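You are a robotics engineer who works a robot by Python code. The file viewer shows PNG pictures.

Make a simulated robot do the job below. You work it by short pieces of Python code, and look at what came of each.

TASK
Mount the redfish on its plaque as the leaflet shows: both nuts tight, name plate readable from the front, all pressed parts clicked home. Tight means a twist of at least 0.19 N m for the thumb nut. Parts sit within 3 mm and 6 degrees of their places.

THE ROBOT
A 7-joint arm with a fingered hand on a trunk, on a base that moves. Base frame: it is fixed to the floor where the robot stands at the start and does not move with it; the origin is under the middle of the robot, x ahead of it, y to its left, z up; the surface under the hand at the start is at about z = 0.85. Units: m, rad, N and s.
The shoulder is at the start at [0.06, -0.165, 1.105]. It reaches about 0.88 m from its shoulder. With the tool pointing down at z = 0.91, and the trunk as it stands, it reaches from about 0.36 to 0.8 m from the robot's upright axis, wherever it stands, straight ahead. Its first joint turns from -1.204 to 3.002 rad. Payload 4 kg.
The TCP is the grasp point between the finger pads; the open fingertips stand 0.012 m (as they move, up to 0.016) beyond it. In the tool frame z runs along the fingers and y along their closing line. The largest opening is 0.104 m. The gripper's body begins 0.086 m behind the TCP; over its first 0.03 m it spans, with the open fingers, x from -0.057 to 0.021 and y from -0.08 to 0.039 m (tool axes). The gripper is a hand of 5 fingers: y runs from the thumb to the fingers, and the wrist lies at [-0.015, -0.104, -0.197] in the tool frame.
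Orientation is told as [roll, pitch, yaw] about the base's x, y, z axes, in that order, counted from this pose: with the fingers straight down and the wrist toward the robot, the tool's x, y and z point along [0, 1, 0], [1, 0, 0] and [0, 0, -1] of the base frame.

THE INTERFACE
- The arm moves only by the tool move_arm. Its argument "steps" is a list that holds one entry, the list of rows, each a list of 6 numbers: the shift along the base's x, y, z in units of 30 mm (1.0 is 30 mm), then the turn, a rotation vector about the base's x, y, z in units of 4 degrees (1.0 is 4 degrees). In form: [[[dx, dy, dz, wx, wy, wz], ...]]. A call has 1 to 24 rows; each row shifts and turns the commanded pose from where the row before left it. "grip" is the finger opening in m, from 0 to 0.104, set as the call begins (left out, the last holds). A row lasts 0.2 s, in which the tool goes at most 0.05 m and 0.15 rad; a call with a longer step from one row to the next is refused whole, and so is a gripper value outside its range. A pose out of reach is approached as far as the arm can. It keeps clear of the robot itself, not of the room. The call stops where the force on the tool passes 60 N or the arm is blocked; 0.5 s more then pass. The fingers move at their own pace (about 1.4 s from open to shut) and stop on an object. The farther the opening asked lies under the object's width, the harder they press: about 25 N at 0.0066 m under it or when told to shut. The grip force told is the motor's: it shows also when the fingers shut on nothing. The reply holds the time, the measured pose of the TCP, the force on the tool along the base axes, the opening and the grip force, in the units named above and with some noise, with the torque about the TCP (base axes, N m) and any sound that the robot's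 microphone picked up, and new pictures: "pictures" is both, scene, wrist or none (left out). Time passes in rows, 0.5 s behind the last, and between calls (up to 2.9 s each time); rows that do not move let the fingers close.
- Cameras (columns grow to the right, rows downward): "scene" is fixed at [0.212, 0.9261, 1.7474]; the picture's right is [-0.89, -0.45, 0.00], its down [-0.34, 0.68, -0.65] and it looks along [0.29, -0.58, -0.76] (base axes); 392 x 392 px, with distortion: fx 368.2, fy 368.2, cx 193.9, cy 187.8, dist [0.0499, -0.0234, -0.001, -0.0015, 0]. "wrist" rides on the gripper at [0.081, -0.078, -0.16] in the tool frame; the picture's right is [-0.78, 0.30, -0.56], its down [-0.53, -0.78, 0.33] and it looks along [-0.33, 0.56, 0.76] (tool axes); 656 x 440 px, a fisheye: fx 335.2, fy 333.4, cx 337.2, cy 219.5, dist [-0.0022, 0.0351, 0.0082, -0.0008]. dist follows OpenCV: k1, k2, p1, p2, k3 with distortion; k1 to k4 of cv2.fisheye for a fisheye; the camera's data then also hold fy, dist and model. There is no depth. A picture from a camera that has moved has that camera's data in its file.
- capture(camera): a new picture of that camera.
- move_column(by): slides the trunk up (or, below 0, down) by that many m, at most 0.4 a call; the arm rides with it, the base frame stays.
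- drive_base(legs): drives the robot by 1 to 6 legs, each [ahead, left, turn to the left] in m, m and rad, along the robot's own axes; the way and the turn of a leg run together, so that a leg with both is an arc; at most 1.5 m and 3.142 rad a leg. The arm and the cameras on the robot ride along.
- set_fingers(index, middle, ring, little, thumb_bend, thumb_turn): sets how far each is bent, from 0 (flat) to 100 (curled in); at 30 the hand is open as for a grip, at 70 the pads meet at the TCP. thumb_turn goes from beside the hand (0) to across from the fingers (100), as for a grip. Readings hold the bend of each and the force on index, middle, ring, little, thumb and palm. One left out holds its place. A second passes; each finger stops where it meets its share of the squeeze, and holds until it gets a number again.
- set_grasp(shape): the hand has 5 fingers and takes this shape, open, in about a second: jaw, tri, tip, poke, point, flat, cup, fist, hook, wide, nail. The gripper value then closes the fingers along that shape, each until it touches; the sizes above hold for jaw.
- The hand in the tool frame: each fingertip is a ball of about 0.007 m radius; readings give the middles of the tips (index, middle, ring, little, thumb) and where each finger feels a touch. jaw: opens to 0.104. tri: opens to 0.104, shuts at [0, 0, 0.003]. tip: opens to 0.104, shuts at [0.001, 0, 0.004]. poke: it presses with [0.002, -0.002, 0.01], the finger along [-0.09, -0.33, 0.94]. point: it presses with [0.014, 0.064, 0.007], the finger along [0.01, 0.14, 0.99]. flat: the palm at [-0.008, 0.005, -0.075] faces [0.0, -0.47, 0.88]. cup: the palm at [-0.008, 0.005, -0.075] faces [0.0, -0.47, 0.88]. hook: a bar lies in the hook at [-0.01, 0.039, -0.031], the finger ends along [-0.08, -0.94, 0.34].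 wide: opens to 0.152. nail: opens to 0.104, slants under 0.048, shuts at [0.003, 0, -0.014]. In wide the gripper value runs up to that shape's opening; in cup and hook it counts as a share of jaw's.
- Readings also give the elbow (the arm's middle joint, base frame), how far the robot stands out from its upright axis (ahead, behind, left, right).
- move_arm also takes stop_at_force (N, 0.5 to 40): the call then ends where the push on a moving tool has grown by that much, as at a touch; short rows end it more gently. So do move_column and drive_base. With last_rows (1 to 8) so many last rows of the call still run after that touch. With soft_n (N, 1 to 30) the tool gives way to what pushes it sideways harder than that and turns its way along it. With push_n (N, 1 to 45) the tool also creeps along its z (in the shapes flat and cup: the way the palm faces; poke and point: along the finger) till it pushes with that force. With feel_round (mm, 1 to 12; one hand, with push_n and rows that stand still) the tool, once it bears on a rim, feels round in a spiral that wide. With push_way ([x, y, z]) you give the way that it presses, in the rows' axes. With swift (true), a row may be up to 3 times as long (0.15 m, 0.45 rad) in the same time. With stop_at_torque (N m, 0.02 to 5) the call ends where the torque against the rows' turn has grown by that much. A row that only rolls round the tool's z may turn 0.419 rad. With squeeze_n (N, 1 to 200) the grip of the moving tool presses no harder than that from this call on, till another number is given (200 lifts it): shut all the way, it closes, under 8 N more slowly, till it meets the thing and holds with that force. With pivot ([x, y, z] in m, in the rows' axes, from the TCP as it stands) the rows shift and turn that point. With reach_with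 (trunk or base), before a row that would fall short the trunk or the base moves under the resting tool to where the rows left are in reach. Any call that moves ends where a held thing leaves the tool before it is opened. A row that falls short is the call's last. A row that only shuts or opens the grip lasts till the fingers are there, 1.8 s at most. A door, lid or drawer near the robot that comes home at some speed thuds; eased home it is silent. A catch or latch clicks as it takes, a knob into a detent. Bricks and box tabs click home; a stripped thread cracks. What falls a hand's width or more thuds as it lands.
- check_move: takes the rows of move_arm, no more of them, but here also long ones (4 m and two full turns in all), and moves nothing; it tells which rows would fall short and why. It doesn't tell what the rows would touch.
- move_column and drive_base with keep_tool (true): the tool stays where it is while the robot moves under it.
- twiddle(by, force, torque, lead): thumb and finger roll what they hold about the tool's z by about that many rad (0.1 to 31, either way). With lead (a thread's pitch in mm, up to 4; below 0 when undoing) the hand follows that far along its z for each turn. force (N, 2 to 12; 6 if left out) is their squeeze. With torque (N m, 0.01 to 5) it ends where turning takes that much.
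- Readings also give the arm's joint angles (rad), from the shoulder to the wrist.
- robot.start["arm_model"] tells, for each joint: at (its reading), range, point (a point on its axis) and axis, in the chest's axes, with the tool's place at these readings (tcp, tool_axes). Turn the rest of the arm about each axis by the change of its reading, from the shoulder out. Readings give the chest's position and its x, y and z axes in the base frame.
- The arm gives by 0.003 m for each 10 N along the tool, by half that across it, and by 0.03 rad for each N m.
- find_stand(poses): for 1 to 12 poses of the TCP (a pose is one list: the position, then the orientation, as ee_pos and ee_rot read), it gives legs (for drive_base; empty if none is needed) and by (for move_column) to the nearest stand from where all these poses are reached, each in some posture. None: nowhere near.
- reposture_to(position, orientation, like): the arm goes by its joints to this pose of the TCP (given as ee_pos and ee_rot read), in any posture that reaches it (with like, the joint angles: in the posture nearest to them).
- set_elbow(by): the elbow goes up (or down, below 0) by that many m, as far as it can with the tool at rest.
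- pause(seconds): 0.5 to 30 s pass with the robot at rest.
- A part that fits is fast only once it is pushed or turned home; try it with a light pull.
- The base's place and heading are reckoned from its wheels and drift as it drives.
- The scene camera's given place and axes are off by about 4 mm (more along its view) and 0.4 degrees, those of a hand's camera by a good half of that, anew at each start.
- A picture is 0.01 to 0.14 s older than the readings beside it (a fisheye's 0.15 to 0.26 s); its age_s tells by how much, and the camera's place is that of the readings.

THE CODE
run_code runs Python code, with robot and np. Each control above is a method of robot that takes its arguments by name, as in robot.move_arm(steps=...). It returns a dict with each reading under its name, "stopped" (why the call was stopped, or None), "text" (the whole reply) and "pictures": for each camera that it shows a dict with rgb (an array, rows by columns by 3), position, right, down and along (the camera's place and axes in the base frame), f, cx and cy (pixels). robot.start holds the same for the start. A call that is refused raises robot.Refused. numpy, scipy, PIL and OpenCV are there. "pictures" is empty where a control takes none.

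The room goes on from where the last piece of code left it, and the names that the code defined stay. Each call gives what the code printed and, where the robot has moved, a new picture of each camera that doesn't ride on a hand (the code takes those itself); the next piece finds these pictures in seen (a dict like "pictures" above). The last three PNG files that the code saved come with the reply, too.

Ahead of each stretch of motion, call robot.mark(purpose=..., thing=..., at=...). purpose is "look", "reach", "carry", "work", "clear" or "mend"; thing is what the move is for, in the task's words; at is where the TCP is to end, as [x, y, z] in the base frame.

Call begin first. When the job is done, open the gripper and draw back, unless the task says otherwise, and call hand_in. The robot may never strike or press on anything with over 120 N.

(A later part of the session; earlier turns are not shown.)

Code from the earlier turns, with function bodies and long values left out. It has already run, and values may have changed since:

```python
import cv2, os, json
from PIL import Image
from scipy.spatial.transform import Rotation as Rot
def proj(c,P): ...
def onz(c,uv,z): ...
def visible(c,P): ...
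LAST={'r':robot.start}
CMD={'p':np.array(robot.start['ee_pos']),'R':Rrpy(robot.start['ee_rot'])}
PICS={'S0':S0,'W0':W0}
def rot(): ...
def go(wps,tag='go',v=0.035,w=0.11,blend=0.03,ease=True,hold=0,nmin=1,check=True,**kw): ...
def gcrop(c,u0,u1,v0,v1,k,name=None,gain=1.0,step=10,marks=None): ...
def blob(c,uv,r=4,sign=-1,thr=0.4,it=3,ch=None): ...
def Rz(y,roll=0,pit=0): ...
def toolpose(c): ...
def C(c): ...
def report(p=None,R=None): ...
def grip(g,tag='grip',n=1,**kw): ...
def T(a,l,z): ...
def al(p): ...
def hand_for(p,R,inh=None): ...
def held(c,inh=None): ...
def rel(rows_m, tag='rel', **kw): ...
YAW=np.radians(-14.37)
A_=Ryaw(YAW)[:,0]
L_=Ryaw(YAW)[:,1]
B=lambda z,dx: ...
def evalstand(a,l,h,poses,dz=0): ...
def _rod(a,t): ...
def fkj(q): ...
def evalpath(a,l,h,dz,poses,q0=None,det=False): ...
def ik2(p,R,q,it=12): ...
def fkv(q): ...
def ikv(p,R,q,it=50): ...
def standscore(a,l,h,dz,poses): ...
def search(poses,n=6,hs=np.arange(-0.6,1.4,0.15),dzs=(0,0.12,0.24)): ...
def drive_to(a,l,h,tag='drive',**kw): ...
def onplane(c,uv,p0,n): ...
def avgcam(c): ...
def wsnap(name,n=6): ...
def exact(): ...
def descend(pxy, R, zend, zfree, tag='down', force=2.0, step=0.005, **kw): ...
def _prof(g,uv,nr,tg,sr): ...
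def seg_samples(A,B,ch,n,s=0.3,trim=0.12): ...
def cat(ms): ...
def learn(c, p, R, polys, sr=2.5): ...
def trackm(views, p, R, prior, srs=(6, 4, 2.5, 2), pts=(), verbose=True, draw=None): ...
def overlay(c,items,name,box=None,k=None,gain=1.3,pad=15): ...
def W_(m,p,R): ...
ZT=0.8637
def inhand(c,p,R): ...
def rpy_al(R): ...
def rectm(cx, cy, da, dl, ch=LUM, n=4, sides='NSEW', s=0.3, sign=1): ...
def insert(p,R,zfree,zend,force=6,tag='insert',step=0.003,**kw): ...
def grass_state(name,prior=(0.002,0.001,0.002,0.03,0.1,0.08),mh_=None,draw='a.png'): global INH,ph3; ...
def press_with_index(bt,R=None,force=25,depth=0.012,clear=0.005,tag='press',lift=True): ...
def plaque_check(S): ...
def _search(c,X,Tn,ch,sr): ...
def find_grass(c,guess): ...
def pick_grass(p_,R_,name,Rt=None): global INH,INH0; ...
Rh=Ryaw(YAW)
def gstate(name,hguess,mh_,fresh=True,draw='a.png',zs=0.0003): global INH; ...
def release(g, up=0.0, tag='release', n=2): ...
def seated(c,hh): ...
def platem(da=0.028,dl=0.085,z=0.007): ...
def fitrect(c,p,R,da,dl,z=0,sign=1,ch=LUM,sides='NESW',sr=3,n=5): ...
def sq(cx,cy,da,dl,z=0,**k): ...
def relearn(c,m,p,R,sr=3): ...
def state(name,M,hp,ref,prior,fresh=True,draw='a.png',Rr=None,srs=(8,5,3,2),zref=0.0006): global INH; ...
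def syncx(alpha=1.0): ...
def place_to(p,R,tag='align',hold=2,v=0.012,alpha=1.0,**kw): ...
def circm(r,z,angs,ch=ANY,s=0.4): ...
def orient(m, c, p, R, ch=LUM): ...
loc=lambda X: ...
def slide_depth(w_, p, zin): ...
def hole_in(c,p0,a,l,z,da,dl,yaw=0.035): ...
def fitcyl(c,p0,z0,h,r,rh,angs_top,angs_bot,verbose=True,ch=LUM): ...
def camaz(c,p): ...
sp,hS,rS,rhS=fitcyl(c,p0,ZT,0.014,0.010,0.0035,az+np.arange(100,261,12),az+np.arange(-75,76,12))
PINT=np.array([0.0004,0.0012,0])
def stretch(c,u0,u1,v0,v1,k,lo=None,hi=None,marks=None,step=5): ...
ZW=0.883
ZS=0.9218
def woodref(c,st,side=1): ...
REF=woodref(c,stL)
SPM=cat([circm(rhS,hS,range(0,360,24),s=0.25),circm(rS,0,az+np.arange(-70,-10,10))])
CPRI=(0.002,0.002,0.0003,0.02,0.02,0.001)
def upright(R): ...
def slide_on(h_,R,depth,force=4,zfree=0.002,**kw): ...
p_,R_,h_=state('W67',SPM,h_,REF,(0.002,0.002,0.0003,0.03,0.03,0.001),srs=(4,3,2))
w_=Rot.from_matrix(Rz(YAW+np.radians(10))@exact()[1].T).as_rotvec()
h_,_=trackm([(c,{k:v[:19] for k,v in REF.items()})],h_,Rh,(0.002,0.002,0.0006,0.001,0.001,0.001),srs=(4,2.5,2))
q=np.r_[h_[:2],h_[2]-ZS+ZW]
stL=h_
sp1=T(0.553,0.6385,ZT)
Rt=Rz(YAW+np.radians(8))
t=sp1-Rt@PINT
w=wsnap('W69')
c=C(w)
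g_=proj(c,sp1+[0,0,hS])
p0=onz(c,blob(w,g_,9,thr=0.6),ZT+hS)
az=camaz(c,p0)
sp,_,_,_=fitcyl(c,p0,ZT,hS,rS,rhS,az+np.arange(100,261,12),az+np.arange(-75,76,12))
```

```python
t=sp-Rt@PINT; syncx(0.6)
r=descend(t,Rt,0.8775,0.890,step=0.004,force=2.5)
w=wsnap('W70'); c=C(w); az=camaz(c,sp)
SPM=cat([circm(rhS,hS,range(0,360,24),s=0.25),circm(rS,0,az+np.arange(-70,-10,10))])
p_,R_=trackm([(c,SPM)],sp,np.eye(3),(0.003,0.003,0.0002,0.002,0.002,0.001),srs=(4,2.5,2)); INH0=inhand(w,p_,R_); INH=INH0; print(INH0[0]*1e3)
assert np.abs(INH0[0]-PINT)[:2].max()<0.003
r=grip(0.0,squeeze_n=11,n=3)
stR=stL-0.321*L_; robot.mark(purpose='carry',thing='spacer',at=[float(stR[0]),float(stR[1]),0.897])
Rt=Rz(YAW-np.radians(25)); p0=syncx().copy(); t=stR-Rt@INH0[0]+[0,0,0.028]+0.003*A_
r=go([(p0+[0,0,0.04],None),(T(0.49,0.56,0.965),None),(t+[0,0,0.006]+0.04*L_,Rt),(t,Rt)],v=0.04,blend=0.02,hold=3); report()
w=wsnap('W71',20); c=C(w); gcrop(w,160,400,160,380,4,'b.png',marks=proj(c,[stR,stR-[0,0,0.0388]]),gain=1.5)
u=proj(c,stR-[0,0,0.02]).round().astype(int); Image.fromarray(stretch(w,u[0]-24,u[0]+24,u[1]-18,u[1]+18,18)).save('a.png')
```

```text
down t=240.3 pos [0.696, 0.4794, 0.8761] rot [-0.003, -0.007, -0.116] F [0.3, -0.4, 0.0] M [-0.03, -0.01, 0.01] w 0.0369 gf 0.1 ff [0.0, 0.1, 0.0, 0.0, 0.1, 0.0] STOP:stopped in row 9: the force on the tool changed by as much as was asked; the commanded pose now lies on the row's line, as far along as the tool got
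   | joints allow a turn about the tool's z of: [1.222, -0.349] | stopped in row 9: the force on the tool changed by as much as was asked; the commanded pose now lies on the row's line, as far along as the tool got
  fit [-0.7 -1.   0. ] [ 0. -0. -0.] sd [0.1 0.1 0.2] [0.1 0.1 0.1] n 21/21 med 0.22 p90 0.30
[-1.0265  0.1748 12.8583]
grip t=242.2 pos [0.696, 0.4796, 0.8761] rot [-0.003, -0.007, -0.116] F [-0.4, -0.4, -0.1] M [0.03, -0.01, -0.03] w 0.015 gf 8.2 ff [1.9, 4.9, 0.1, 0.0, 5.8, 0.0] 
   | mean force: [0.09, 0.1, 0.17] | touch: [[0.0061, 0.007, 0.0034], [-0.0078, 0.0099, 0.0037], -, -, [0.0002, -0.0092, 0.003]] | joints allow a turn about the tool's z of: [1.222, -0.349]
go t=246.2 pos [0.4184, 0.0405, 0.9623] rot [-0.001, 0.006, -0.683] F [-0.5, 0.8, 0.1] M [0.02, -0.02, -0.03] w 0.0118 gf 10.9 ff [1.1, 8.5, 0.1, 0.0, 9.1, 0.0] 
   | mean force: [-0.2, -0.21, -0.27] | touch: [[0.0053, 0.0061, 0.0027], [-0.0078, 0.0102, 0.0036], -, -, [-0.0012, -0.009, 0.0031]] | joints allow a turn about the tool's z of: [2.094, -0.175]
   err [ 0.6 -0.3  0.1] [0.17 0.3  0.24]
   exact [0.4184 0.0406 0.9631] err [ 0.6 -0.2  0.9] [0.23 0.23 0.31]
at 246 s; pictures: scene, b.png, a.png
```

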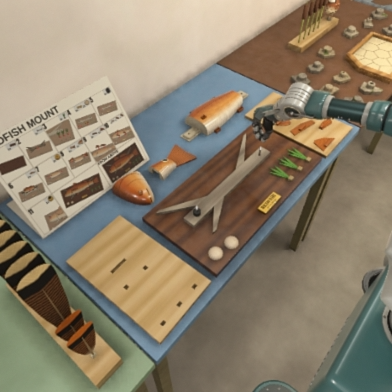

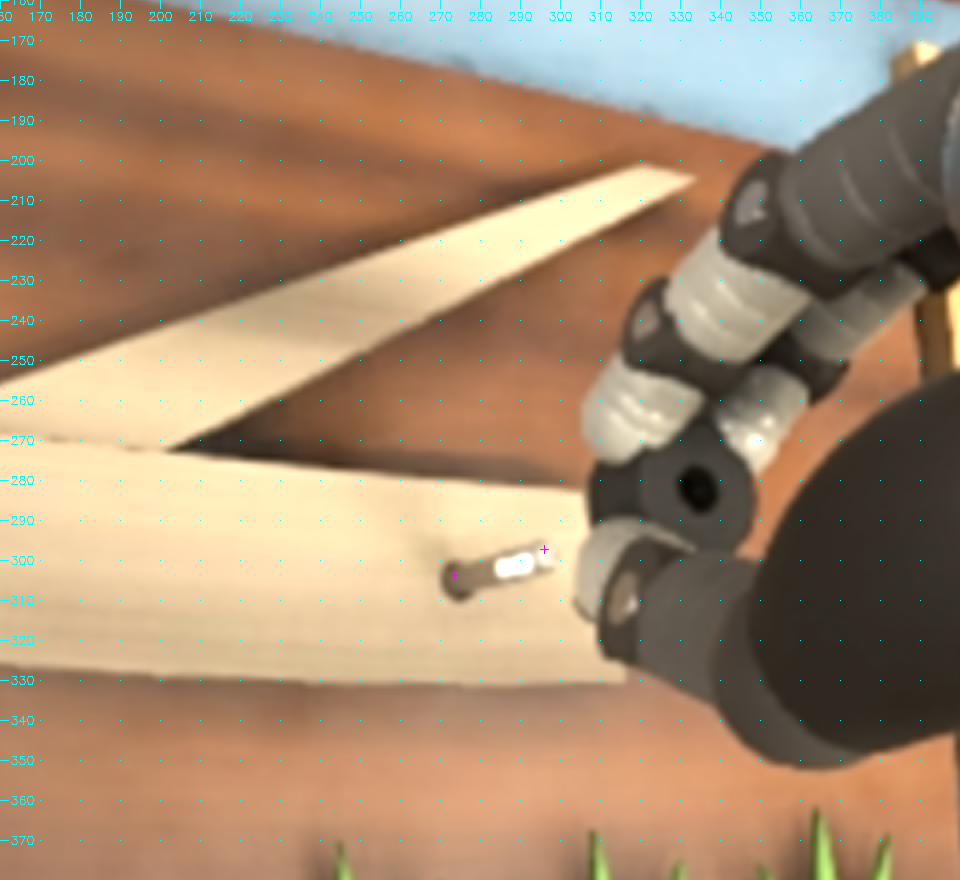

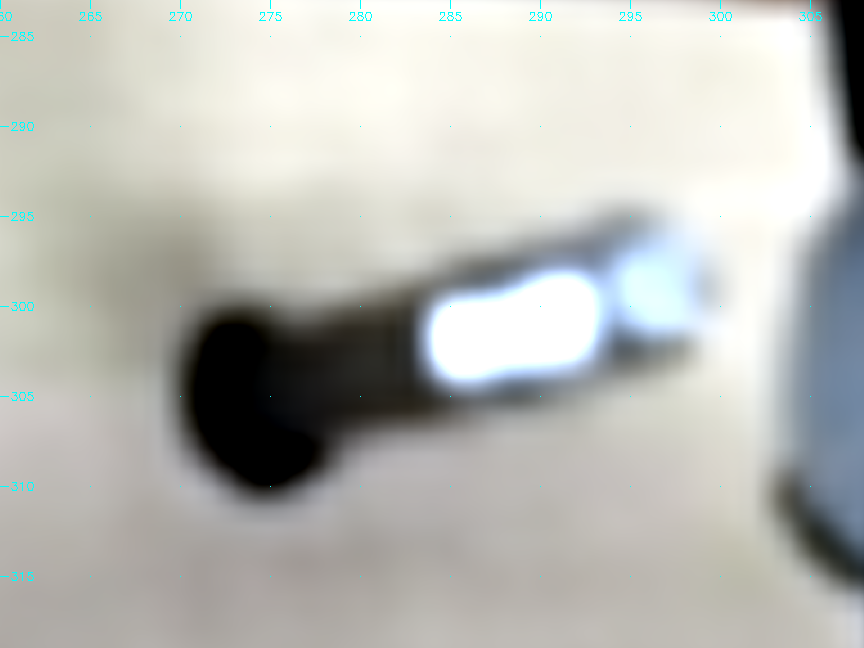

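```python
import inspect
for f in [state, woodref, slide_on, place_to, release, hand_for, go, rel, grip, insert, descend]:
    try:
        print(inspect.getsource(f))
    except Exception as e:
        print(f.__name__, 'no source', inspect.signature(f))
print(SPM.keys() if isinstance(SPM,dict) else type(SPM))
print(CPRI)
gcrop('W71',240,400,220,360,6,'a.png')
```

```text
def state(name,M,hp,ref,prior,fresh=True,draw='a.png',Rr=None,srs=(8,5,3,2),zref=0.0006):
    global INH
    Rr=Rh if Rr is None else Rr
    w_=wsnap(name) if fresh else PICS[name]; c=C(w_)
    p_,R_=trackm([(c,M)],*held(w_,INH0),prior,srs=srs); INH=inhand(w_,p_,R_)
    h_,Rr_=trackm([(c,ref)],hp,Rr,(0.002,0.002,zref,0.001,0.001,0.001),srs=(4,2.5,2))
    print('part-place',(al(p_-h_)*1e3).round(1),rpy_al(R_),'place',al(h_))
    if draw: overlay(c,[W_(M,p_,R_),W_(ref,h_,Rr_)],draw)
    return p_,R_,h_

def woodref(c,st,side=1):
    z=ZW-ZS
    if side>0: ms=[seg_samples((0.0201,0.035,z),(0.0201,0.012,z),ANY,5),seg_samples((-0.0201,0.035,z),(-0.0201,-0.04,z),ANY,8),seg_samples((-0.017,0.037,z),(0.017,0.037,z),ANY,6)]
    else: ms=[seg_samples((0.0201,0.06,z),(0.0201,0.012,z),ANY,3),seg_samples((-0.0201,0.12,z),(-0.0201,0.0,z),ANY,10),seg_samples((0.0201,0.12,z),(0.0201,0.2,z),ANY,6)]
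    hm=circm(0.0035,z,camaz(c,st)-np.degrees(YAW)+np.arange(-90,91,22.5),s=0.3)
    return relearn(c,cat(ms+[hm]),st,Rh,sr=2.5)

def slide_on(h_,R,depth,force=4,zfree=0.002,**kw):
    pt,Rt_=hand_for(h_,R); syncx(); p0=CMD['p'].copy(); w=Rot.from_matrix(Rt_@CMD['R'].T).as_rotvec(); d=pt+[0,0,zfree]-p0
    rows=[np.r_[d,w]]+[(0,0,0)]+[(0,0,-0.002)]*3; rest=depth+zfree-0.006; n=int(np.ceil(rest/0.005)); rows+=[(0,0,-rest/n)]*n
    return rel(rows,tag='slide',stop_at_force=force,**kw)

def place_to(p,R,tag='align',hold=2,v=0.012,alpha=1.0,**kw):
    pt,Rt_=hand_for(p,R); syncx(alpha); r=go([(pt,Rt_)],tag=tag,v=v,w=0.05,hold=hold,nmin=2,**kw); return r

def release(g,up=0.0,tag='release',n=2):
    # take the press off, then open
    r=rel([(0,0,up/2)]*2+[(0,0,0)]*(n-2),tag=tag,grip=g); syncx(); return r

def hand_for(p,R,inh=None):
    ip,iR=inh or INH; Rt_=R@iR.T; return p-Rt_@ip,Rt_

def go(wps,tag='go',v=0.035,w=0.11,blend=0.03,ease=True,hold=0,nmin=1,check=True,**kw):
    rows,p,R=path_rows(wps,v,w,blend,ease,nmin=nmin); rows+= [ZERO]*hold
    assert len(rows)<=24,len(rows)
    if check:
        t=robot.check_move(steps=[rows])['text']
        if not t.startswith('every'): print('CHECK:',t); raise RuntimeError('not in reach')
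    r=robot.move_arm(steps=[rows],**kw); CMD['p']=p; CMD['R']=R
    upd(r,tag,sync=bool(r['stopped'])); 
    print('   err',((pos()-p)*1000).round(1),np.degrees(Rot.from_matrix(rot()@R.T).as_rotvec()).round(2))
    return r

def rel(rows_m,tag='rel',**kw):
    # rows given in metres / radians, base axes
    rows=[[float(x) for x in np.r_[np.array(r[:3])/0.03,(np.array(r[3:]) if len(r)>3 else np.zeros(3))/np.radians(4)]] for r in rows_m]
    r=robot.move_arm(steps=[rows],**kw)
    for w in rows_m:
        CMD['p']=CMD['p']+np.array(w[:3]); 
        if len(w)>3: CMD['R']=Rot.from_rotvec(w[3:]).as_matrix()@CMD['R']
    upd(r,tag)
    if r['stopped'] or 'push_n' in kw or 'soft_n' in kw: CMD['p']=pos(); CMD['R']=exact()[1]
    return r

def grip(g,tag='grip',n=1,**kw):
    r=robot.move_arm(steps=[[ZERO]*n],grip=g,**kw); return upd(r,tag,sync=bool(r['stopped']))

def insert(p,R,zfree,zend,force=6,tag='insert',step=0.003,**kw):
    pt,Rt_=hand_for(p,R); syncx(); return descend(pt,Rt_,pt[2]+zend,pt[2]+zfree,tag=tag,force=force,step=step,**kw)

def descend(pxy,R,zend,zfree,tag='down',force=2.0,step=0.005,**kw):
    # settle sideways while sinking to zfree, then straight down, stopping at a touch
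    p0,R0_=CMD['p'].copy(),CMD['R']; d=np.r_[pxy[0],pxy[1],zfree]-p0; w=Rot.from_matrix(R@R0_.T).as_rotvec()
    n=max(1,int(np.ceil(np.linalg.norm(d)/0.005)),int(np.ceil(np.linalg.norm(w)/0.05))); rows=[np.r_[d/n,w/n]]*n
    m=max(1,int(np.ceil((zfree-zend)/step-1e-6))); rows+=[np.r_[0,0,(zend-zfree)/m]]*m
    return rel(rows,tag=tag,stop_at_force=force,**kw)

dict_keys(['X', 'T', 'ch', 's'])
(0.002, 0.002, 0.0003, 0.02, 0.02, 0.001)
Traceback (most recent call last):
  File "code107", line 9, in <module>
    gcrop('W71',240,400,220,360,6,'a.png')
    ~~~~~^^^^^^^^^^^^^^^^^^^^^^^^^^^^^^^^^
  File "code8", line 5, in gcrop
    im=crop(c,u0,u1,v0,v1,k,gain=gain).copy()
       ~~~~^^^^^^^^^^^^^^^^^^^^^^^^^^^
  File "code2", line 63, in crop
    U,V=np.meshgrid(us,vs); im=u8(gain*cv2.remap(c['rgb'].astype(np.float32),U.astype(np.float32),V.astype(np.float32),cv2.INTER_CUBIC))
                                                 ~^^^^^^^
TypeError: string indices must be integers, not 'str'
at 246 s; pictures: none, as the robot has not moved
```

```python
print(SPM['X'].round(4), SPM['s'])
gcrop(PICS['W71'],240,400,220,360,6,'a.png')
```

```text
[[ 0.0034  0.      0.0135]
 [ 0.0031  0.0014  0.0135]
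 [ 0.0023  0.0025  0.0135]
 [ 0.001   0.0032  0.0135]
 [-0.0004  0.0034  0.0135]
 [-0.0017  0.0029  0.0135]
 [-0.0027  0.002   0.0135]
 [-0.0033  0.0007  0.0135]
 [-0.0033 -0.0007  0.0135]
 [-0.0027 -0.002   0.0135]
 [-0.0017 -0.0029  0.0135]
 [-0.0004 -0.0034  0.0135]
 [ 0.001  -0.0032  0.0135]
 [ 0.0023 -0.0025  0.0135]
 [ 0.0031 -0.0014  0.0135]
 [ 0.0057  0.0093  0.    ]
 [ 0.004   0.0101  0.    ]
 [ 0.0022  0.0107  0.    ]
 [ 0.0003  0.0109  0.    ]
 [-0.0016  0.0108  0.    ]
 [-0.0034  0.0103  0.    ]] [0.3953 0.3953 0.3953 0.3953 0.3953 0.3953 0.3953 0.3953 0.3953 0.3953 0.3953 0.3953 0.3953 0.3953 0.3953 0.4    0.4    0.4    0.4    0.4    0.4   ]
at 246 s; pictures: a.png
```

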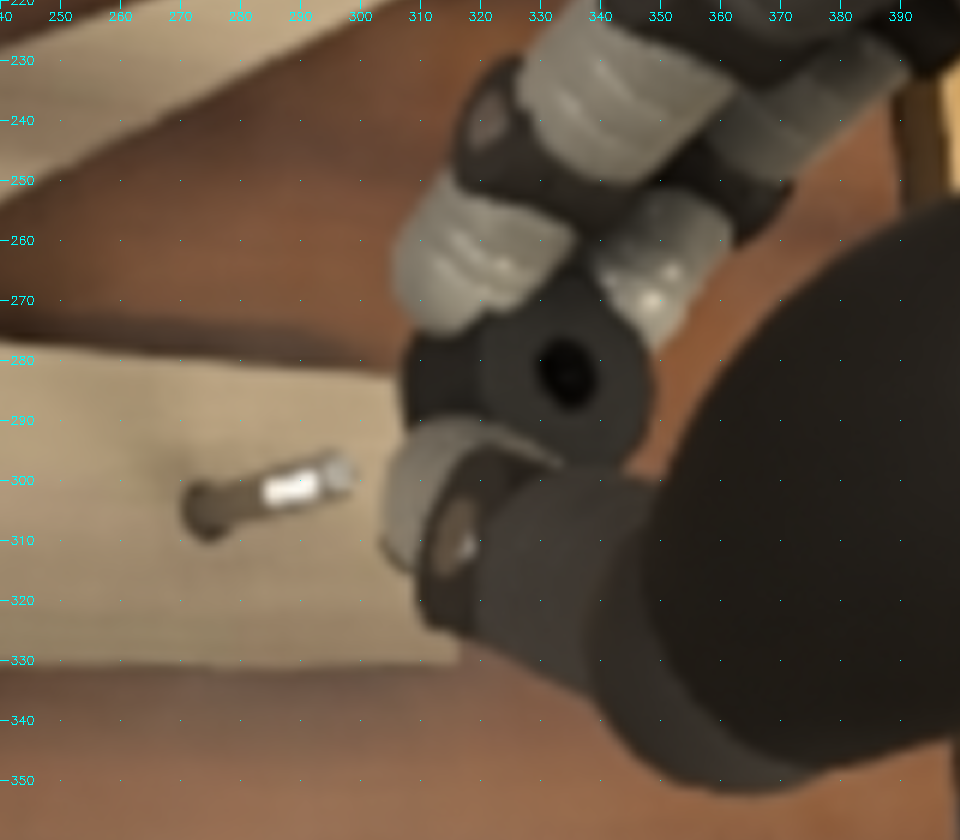

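```python
print(list(PICS.keys())[-12:])
ks=[k for k in PICS if k.startswith('W')][-9:]
ims=[]
for k in ks:
    im=gcrop(PICS[k],290,365,245,320,5,gain=2.0,step=20)
    cv2.putText(im,k,(5,370),0,0.7,(255,255,0),2)
    ims.append(im)
Image.fromarray(np.vstack([np.hstack(ims[i:i+3]) for i in (0,3,6)])).save('a.png')
print(LAST['text'])
print(INH0, INH)
```

```text
['W60', 'W61', 'W62', 'W63', 'W64', 'W65', 'W66', 'W67', 'W68', 'W69', 'W70', 'W71']
Traceback (most recent call last):
  File "code109", line 9, in <module>
    print(LAST['text'])
          ~~~~^^^^^^^^
KeyError: 'text'
at 246 s; pictures: a.png
```

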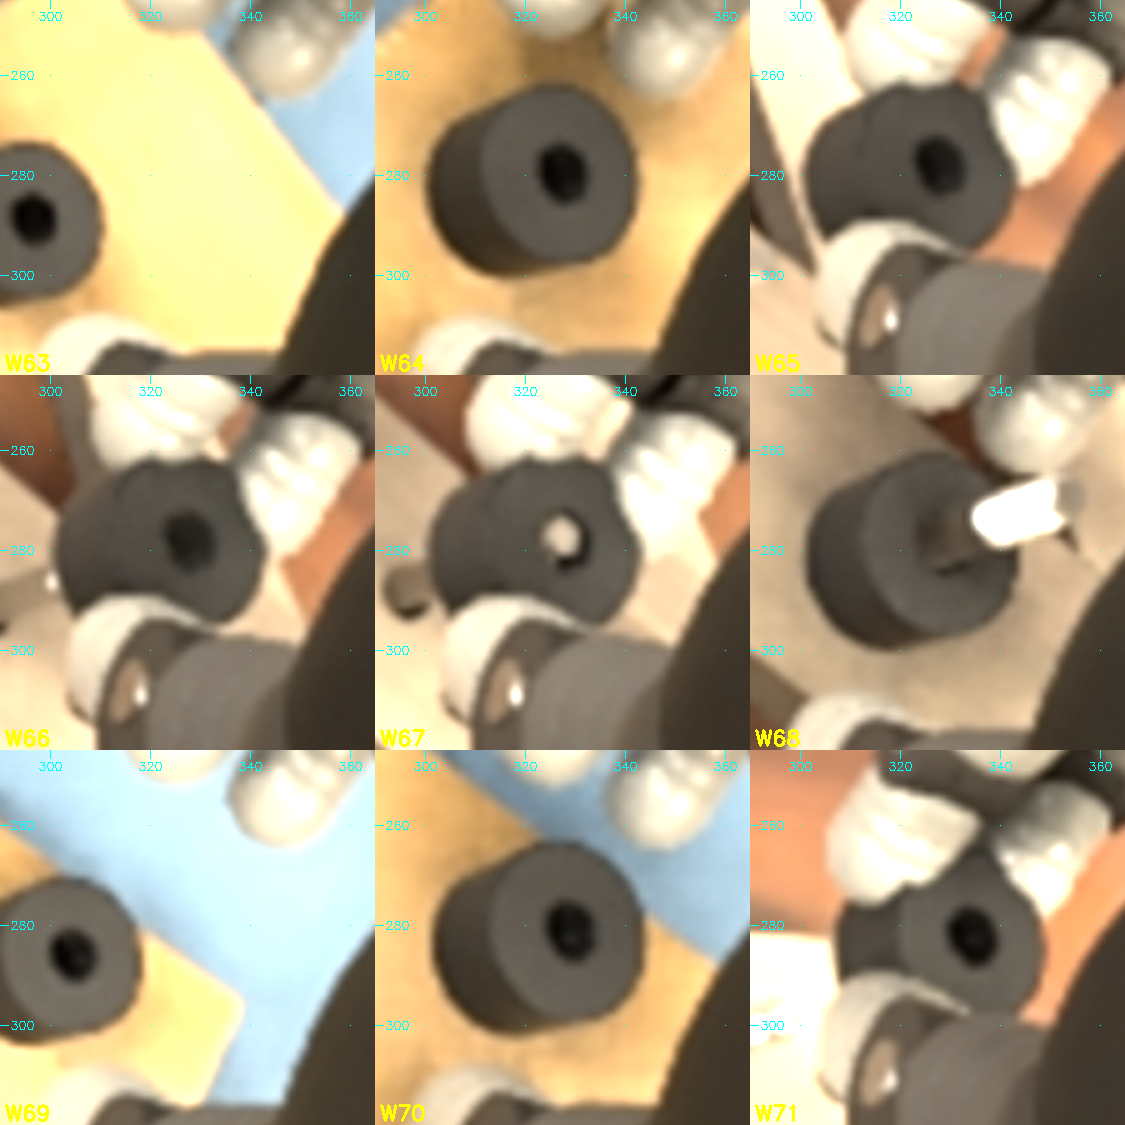

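```python
print(LAST.keys())
r=LAST['r'] if 'r' in LAST else None
print(r['text'] if r else '')
w=PICS['W71']; c=C(w)
p0,R0=held(w,INH0); print('INH0',INH0[0], 'held',al(p0))
hc=blob(w,(334.7,282.3),r=8); print(hc)
ptop=onz(c,hc,p0[2]+0.0135); p1=ptop-[0,0,0.0135]
print('shift tool',toolpose(w)[1].T@(p1-p0))
# which angles of the rims are seen
az=np.arange(0,360,10)
top_=circm(0.0109,0.0135,az); bot_=circm(0.0109,0.0,az)
ut=proj(c,top_['X']+p1); ub=proj(c,bot_['X']+p1)
im=overlay(c,[top_['X']+p1,bot_['X']+p1],None,box=(295,360,255,310),k=14,gain=2.2)
for a,q in zip(az[::3],ut[::3]): cv2.putText(im,str(a),(int((q[0]-295)*14),int((q[1]-255)*14)),0,0.45,(255,0,255),1)
for a,q in zip(az[::3],ub[::3]): cv2.putText(im,str(a),(int((q[0]-295)*14),int((q[1]-255)*14)),0,0.45,(0,255,255),1)
Image.fromarray(im).save('a.png')
```

```text
dict_keys(['r'])
t: 246.2
ee_pos: [0.4184, 0.0405, 0.9623]
ee_rot: [-0.001, 0.006, -0.683]
ft_force: [-0.5, 0.8, 0.1]
mean force: [-0.2, -0.21, -0.27]
moment: [0.02, -0.02, -0.03]
gripper_width: 0.0118
finger_force: 10.9
shape: tri
bend: [70.0, 65.0, 100.0, 100.0, 64.0, 100.0]
finger forces: [1.1, 8.5, 0.1, 0.0, 9.1, 0.0]
fingertips: [[0.0083, 0.0074, 0.0038], [-0.0089, 0.0144, 0.004], [-0.0254, -0.0039, -0.0664], [-0.0366, -0.0047, -0.0713], [-0.0003, -0.0136, 0.0031]]
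touch: [[0.0053, 0.0061, 0.0027], [-0.0078, 0.0102, 0.0036], -, -, [-0.0012, -0.009, 0.0031]]
joint angles: [1.595, 1.379, -1.791, 1.461, -1.958, 0.843, -2.428]
elbow: [0.019, 0.1692, 1.2257]
joints allow a turn about the tool's z of: [2.094, -0.175]
trunk travel left (down, up): [-0.722, 0.188]
robot x, y, heading: [0.0009, 0.6841, -0.242]
stands out: [0.609, 0.24, 0.24, 0.593]
chest position: [0.0004, 0.6773, 1.2269]
chest axes: [[0.9715, -0.2371, -0.0019], [0.2371, 0.9715, 0.0043], [0.0008, -0.0046, 1.0]]
INH0 [-0.001   0.0002  0.0129] held [0.3949 0.1422 0.9503]
[334.3052 282.4185]
shift tool [-0.0036  0.0011 -0.    ]
at 246 s; pictures: a.png
```

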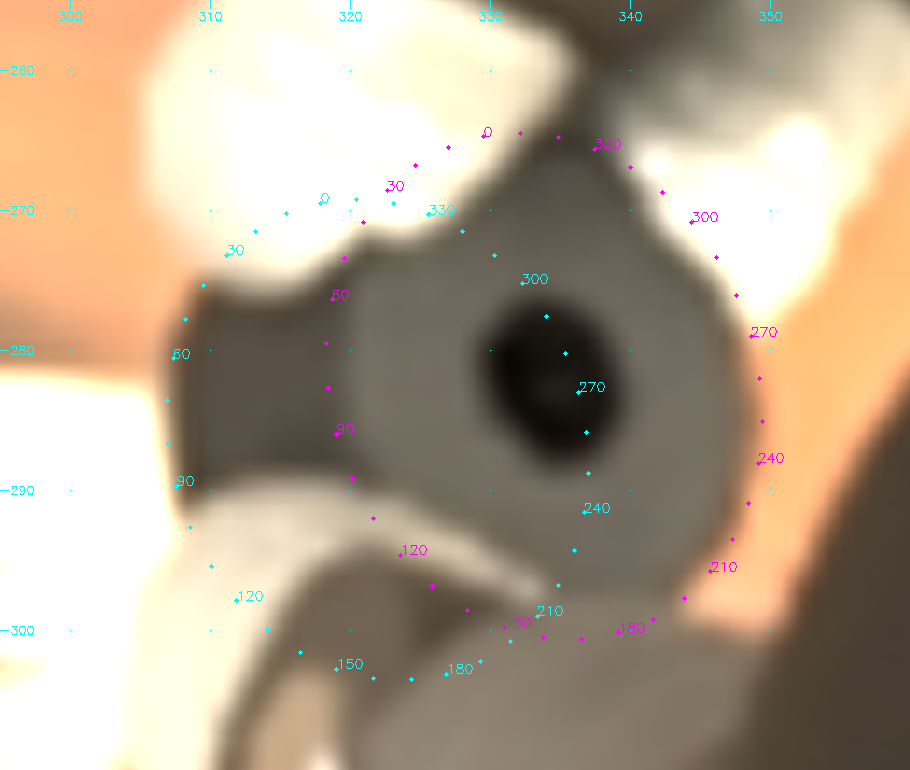

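```python
def spm(top_angs,bot_angs,r=0.0109):
    return cat([circm(0.0034,0.0135,np.arange(0,360,24)),circm(r,0.0135,top_angs,s=0.3),circm(r,0.0,bot_angs,s=0.3)])
# reference: same hand yaw? use camera azimuth
for name,ta,ba in [('W70',np.arange(0,360,15),np.arange(-70,71,10)),('W64',np.arange(0,360,15),np.arange(-70,71,10))]:
    w_=PICS[name]; c_=C(w_); tp,tR=toolpose(w_)
    hc_=blob(w_,(328,280),r=8); pp=onz(c_,hc_,ZT+0.0135)-[0,0,0.0135]; az0=camaz(c_,pp)
    p_,R_=trackm([(c_,spm(ta,ba+az0))],pp,np.eye(3),(0.002,0.002,0.0003,0.2,0.2,0.001),srs=(3,2.5,2)); print(name,az0,rpy_al(R_),tR.T@R_[:,2],tR.T@(p_-tp))
az0=camaz(c,p1); print(az0)
M2=spm(np.r_[np.arange(55,96,8),np.arange(205,275,8)],np.arange(45,91,6))
p_,R_=trackm([(c,M2)],p1,np.eye(3),(0.002,0.002,0.0005,0.2,0.2,0.001),srs=(3,2.5,2)); tp,tR=toolpose(w); print(rpy_al(R_),tR.T@R_[:,2],tR.T@(p_-tp))
overlay(c,[W_(M2,p_,R_)],'a.png',box=(295,360,255,310),k=14,gain=2.2)
```

```text
fit [ 0.1 -0.2  0. ] [ 1.  -0.3 -0. ] sd [0.2 0.2 0.3] [0.8 0.8 0.1] n 52/54 med 0.10 p90 0.34
W70 127.79811233160999 [ 1.  -0.3 14.4] [-0.0215  0.0028 -0.9998] [-0.0008  0.0002  0.0129]
  fit [ 0.1 -0.1  0.1] [ 0.5  0.1 -0. ] sd [0.2 0.2 0.3] [0.8 0.8 0.1] n 52/54 med 0.15 p90 0.29
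W64 145.2152238399998 [ 0.5  0.1 14.4] [-0.011   0.0006 -0.9999] [-0.0002  0.0011  0.0139]
93.88918813976346
  fit [-0.   0.7  0. ] [4.6 0.4 0. ] sd [0.4 0.3 0.4] [0.9 1.9 0.1] n 37/38 med 0.10 p90 0.34
[ 4.6  0.4 14.4] [-0.0581  0.0501 -0.9971] [-0.0041  0.0008  0.0128]
at 246 s; pictures: a.png
```

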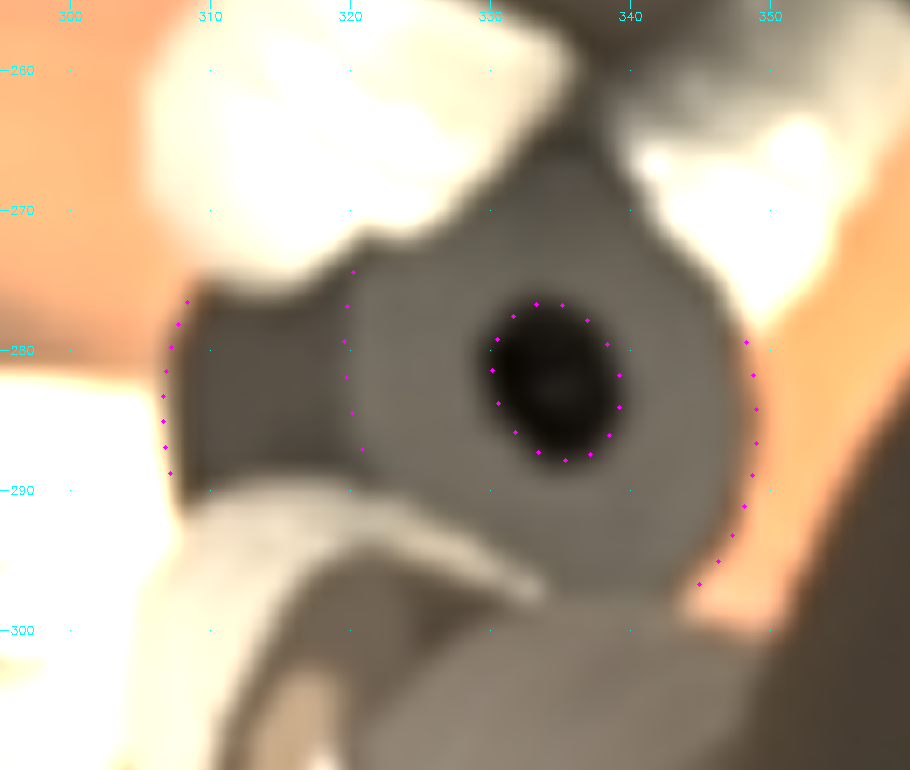

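```python
INH0=INH=inhand(w,p_,R_); SPM2=M2
f_=onz(c,(274.4,304.9),ZW); t_=onz(c,(296.6,298.8),ZS); print(al(f_),al(t_))
stR=np.r_[(f_[:2]+t_[:2])/2,ZS]
REF=woodref(c,stR,side=-1); print(len(REF['X']))
overlay(c,[W_(REF,stR,Rh),W_(SPM2,p_,R_)],'a.png')
print(al(p_-stR)*1e3)
```

```text
[0.3903 0.1417 0.883 ] [0.3902 0.1419 0.9218]
28
[ 3.923  -2.7084 28.4874]
at 246 s; pictures: a.png
```

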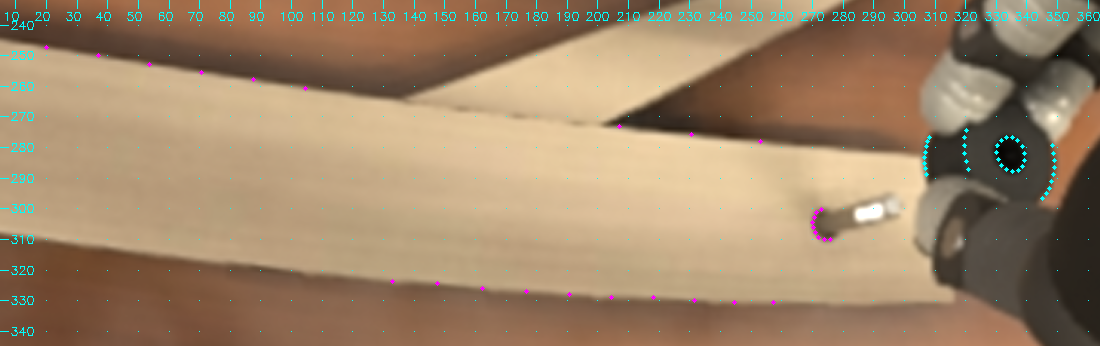

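```python
robot.mark(purpose="carry",thing="spacer",at=[float(stR[0]),float(stR[1]),0.896])
Ru=upright(R_)
place_to(stR+[0,0,0.004],Ru,alpha=0.5,hold=3)
p_,R_,h_=state('W72',SPM2,stR,REF,(0.002,0.002,0.0003,0.05,0.05,0.001),srs=(4,3,2))
print(LAST['r']['finger forces'] if 'finger forces' in LAST['r'] else LAST['r'].keys())
gcrop(PICS['W72'],260,370,245,335,9,'b.png',gain=1.6)
```

```text
align t=247.7 pos [0.4163, 0.0434, 0.9382] rot [-0.062, -0.051, -0.681] F [0.3, -0.2, -0.1] M [0.02, 0.02, -0.01] w 0.0128 gf 11.1 ff [1.2, 9.8, 0.0, 0.0, 9.6, 0.0] 
   | mean force: [-0.07, -0.2, -0.35] | touch: [[0.0054, 0.0073, 0.003], [-0.0083, 0.0102, 0.0039], -, -, [-0.0005, -0.0083, 0.0034]] | joints allow a turn about the tool's z of: [2.269, -0.349]
   err [ 1.1 -1.9 -0.1] [-176.6    31.97   -2.69]
  fit [0.3 0.5 0.1] [ 1.4 -0.9 -0. ] sd [0.3 0.3 0.3] [0.8 1.6 0.1] n 37/38 med 0.18 p90 0.31
  fit [ 1.2 -0.6 -0.2] [ 0.   0.  -0.1] sd [0.1 0.3 0.5] [0.1 0.1 0. ] n 26/28 med 0.20 p90 0.55
part-place [-0.4  0.   4.7] [ 1.2 -0.8 14.3] place [0.3915 0.1412 0.9216]
[1.2, 9.8, 0.0, 0.0, 9.6, 0.0]
at 248 s; pictures: scene, a.png, b.png
```

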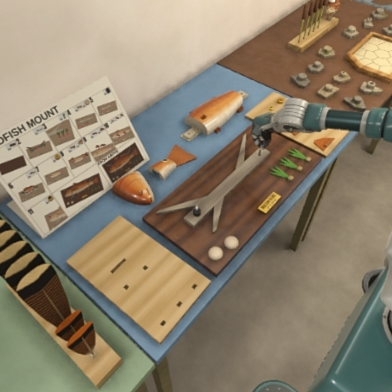

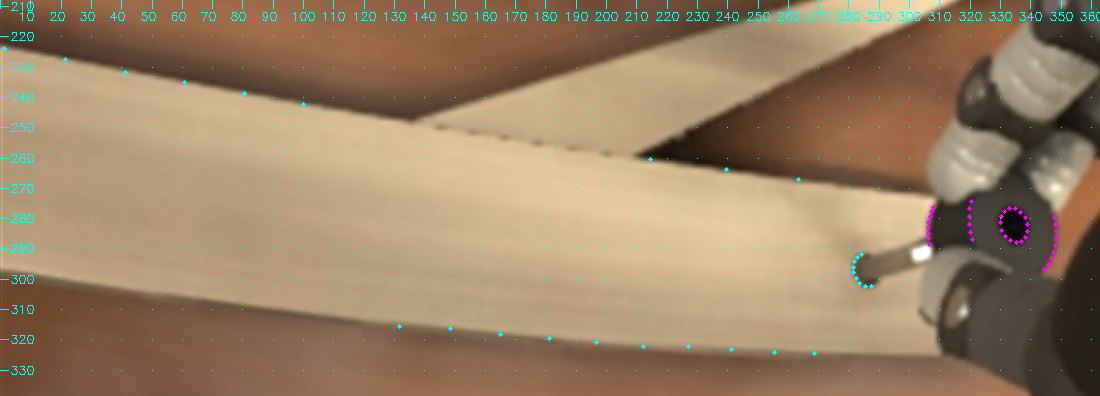

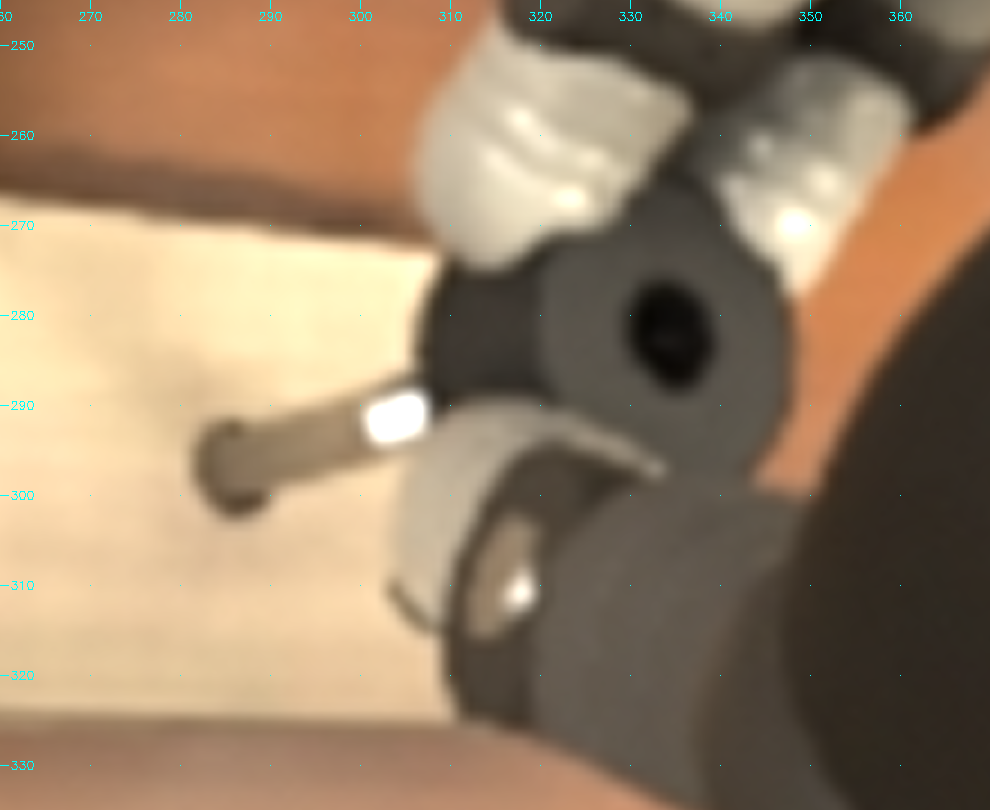

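```python
print(R0)
import types
names=set()
for k,v in list(globals().items()):
    if isinstance(v,types.FunctionType):
        def walk(co):
            names.update(co.co_names)
            for x in co.co_consts:
                if isinstance(x,types.CodeType): walk(x)
        walk(v.__code__)
G=sorted(n for n in names if n in globals() and not isinstance(globals()[n],(types.FunctionType,types.ModuleType)))
print(G)
```

```text
[[ 0.8442  0.5359  0.0068]
 [-0.5358  0.8443 -0.0108]
 [-0.0115  0.0055  0.9999]]
['AM', 'ANY', 'AX', 'A_', 'BIAS', 'CAL', 'CAMR', 'CAMp', 'CMD', 'GR', 'H', 'HM', 'HO', 'INH', 'INH0', 'KK', 'LAST', 'LOG', 'LUM', 'L_', 'MI', 'Mw', 'OB', 'PICS', 'PIN', 'PSIG', 'PT', 'Q0', 'R0', 'RNG', 'RT', 'Rg0', 'Rh', 'Rot', 'Rs', 'TAX0', 'TCP0', 'TIPOB', 'TOOLCAM', 'W0', 'YAW', 'ZERO', 'ZP', 'ZS', 'ZT', 'ZW', 'Z_', 'c_', 'dT', 'full', 'hw', 'm2', 'ph3', 'qn', 'robot', 'sL', 'sR', 'sc', 'th', 'x']
at 248 s; pictures: none, as the robot has not moved
```

```python
R0=np.array([[0,1,0],[1,0,0],[0,0,-1.0]])
print(np.degrees(Rot.from_matrix(rot()@exact()[1].T).as_rotvec()))
slide_on(h_,upright(R_),0.042,force=8)
w=wsnap('W73'); c=C(w)
pp,_=held(w); print('spacer bottom',al(pp))
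gcrop(w,260,370,245,335,9,'b.png',gain=1.6)
```

```text
[0.0119 0.0315 0.063 ]
slide t=251.1 pos [0.4174, 0.0447, 0.8969] rot [-0.08, -0.049, -0.681] F [-0.8, 0.1, 2.8] M [0.03, 0.03, -0.05] w 0.0128 gf 10.7 ff [0.9, 9.6, 0.0, 0.0, 13.1, 0.0] STOP:stopped in row 13: the force on the tool changed by as much as was asked; the commanded pose now lies on the row's line, as far along as the tool got
   | touch: [[0.0053, 0.007, 0.0032], [-0.0076, 0.0094, 0.0037], -, -, [0.0004, -0.0108, 0.0053]] | joints allow a turn about the tool's z of: [2.269, -0.349] | stopped in row 13: the force on the tool changed by as much as was asked; the commanded pose now lies on the row's line, as far along as the tool got
spacer bottom [0.3918 0.1426 0.8851]
at 251 s; pictures: scene, b.png
```

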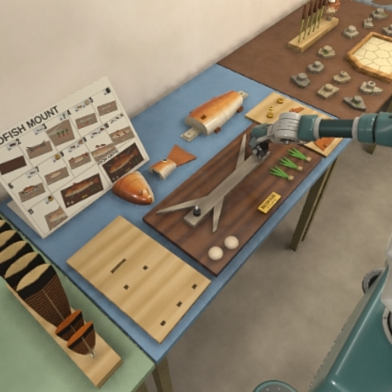

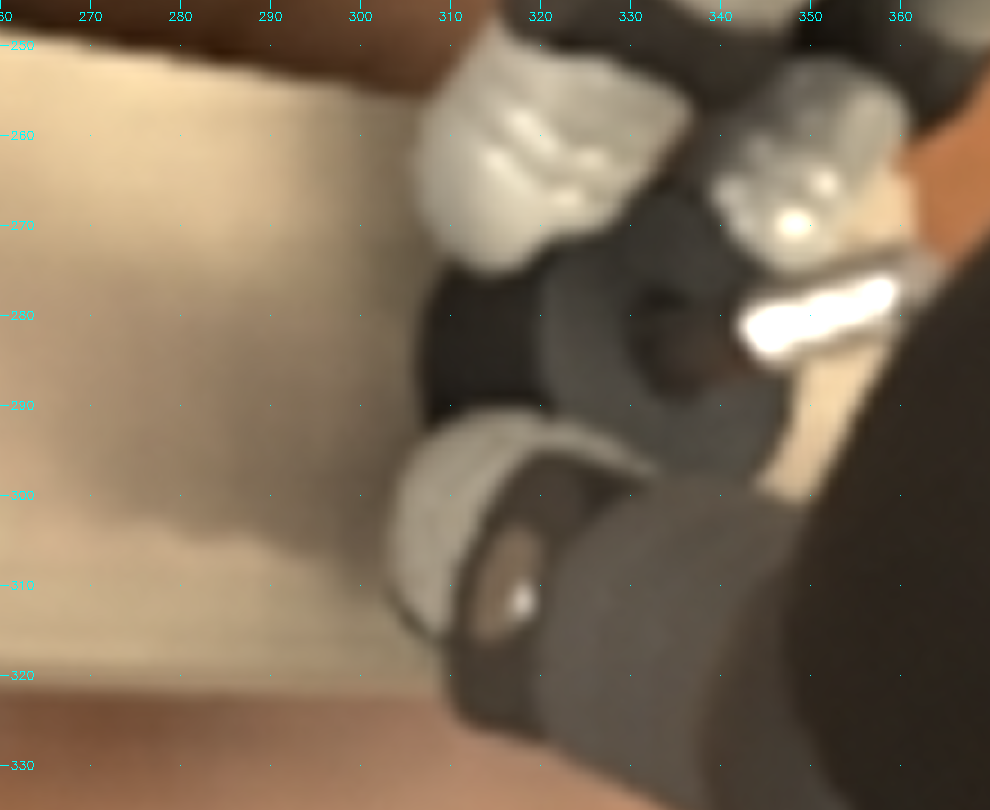

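```python
def vis_list(p,names=None):
    o=[]
    for k,v in PICS.items():
        if v['model']!='fisheye': continue
        c_=C(v); d=p-c_['position']; 
        if d@np.array(c_['along'])<=0: continue
        uv=proj(c_,p)
        if 20<uv[0]<636 and 20<uv[1]<420: o.append((round(float(np.linalg.norm(d)),3),k,uv.round().tolist(),bool(visible(c_,p)) if True else 0))
    return sorted(o)
print('body',vis_list(np.array([0.645,-0.13,0.89]))[:12])
print('tail',vis_list(np.array([0.67,0.19,0.87]))[:12])
print('head',vis_list(np.array([0.70,0.33,0.88]))[:12])
print('leaf',vis_list(T(0.75,0.58,0.95))[:12])
print('tray',vis_list(T(0.4,-0.1,0.87))[:12])
```

```text
body [(0.414, 'W73', [387.0, 64.0], True), (0.431, 'W72', [363.0, 82.0], True), (0.435, 'W71', [360.0, 88.0], True), (0.444, 'W0', [283.0, 229.0], True), (0.458, 'W13', [491.0, 156.0], True), (0.503, 'W5', [483.0, 244.0], False), (0.514, 'W11', [533.0, 207.0], True), (0.514, 'W12', [533.0, 207.0], True), (0.519, 'W10', [526.0, 209.0], True), (0.528, 'W9', [512.0, 214.0], True), (0.529, 'W7', [512.0, 214.0], True), (0.529, 'W8', [512.0, 214.0], True)]
tail [(0.352, 'W5', [276.0, 139.0], True), (0.356, 'W10', [340.0, 83.0], True), (0.357, 'W11', [340.0, 86.0], True), (0.357, 'W12', [339.0, 86.0], True), (0.368, 'W71', [78.0, 50.0], True), (0.372, 'W7', [327.0, 97.0], True), (0.372, 'W8', [327.0, 97.0], True), (0.372, 'W9', [326.0, 97.0], True), (0.38, 'W6', [323.0, 102.0], True), (0.398, 'W68', [466.0, 198.0], False), (0.41, 'W67', [446.0, 205.0], False), (0.415, 'W70', [534.0, 387.0], False)]
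head [(0.294, 'W70', [477.0, 335.0], False), (0.314, 'W69', [450.0, 337.0], False), (0.333, 'W1', [131.0, 313.0], True), (0.348, 'W68', [386.0, 103.0], True), (0.36, 'W67', [369.0, 114.0], True), (0.363, 'W5', [165.0, 60.0], True), (0.373, 'W66', [361.0, 124.0], True), (0.385, 'W65', [347.0, 139.0], True), (0.388, 'W6', [222.0, 24.0], True), (0.4, 'W40', [535.0, 255.0], False), (0.4, 'W41', [536.0, 255.0], False), (0.406, 'W51', [519.0, 198.0], True)]
leaf [(0.322, 'W70', [506.0, 121.0], True), (0.334, 'W69', [483.0, 137.0], True), (0.392, 'W1', [214.0, 159.0], True), (0.42, 'W64', [592.0, 268.0], True), (0.429, 'W63', [565.0, 277.0], False), (0.441, 'W40', [539.0, 96.0], True), (0.441, 'W41', [540.0, 96.0], True), (0.447, 'W42', [517.0, 111.0], True), (0.455, 'W39', [512.0, 118.0], True), (0.473, 'W51', [519.0, 53.0], True), (0.476, 'W52', [519.0, 52.0], True), (0.482, 'W50', [501.0, 65.0], True)]
tray [(0.29, 'W22', [231.0, 31.0], True), (0.29, 'W23', [231.0, 32.0], True), (0.291, 'W24', [231.0, 33.0], True), (0.292, 'W21', [227.0, 32.0], True), (0.294, 'W20', [251.0, 28.0], True), (0.295, 'W26', [241.0, 33.0], True), (0.302, 'W19', [238.0, 38.0], True), (0.308, 'W25', [230.0, 40.0], True), (0.312, 'W18', [231.0, 57.0], True), (0.347, 'W30', [269.0, 21.0], True), (0.352, 'W29', [260.0, 25.0], True), (0.41, 'W73', [480.0, 291.0], False)]
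at 251 s; pictures: none, as the robot has not moved
```

```python
gcrop(PICS['W73'],270,520,0,150,4.5,'a.png',gain=1.1,step=20)
gcrop(PICS['W0'],190,380,160,300,6,'b.png',gain=1.1,step=20)
gcrop(PICS['W1'],40,400,20,330,3.2,'c.png',gain=1.0,step=50)
```

```text
at 251 s; pictures: a.png, b.png, c.png
```

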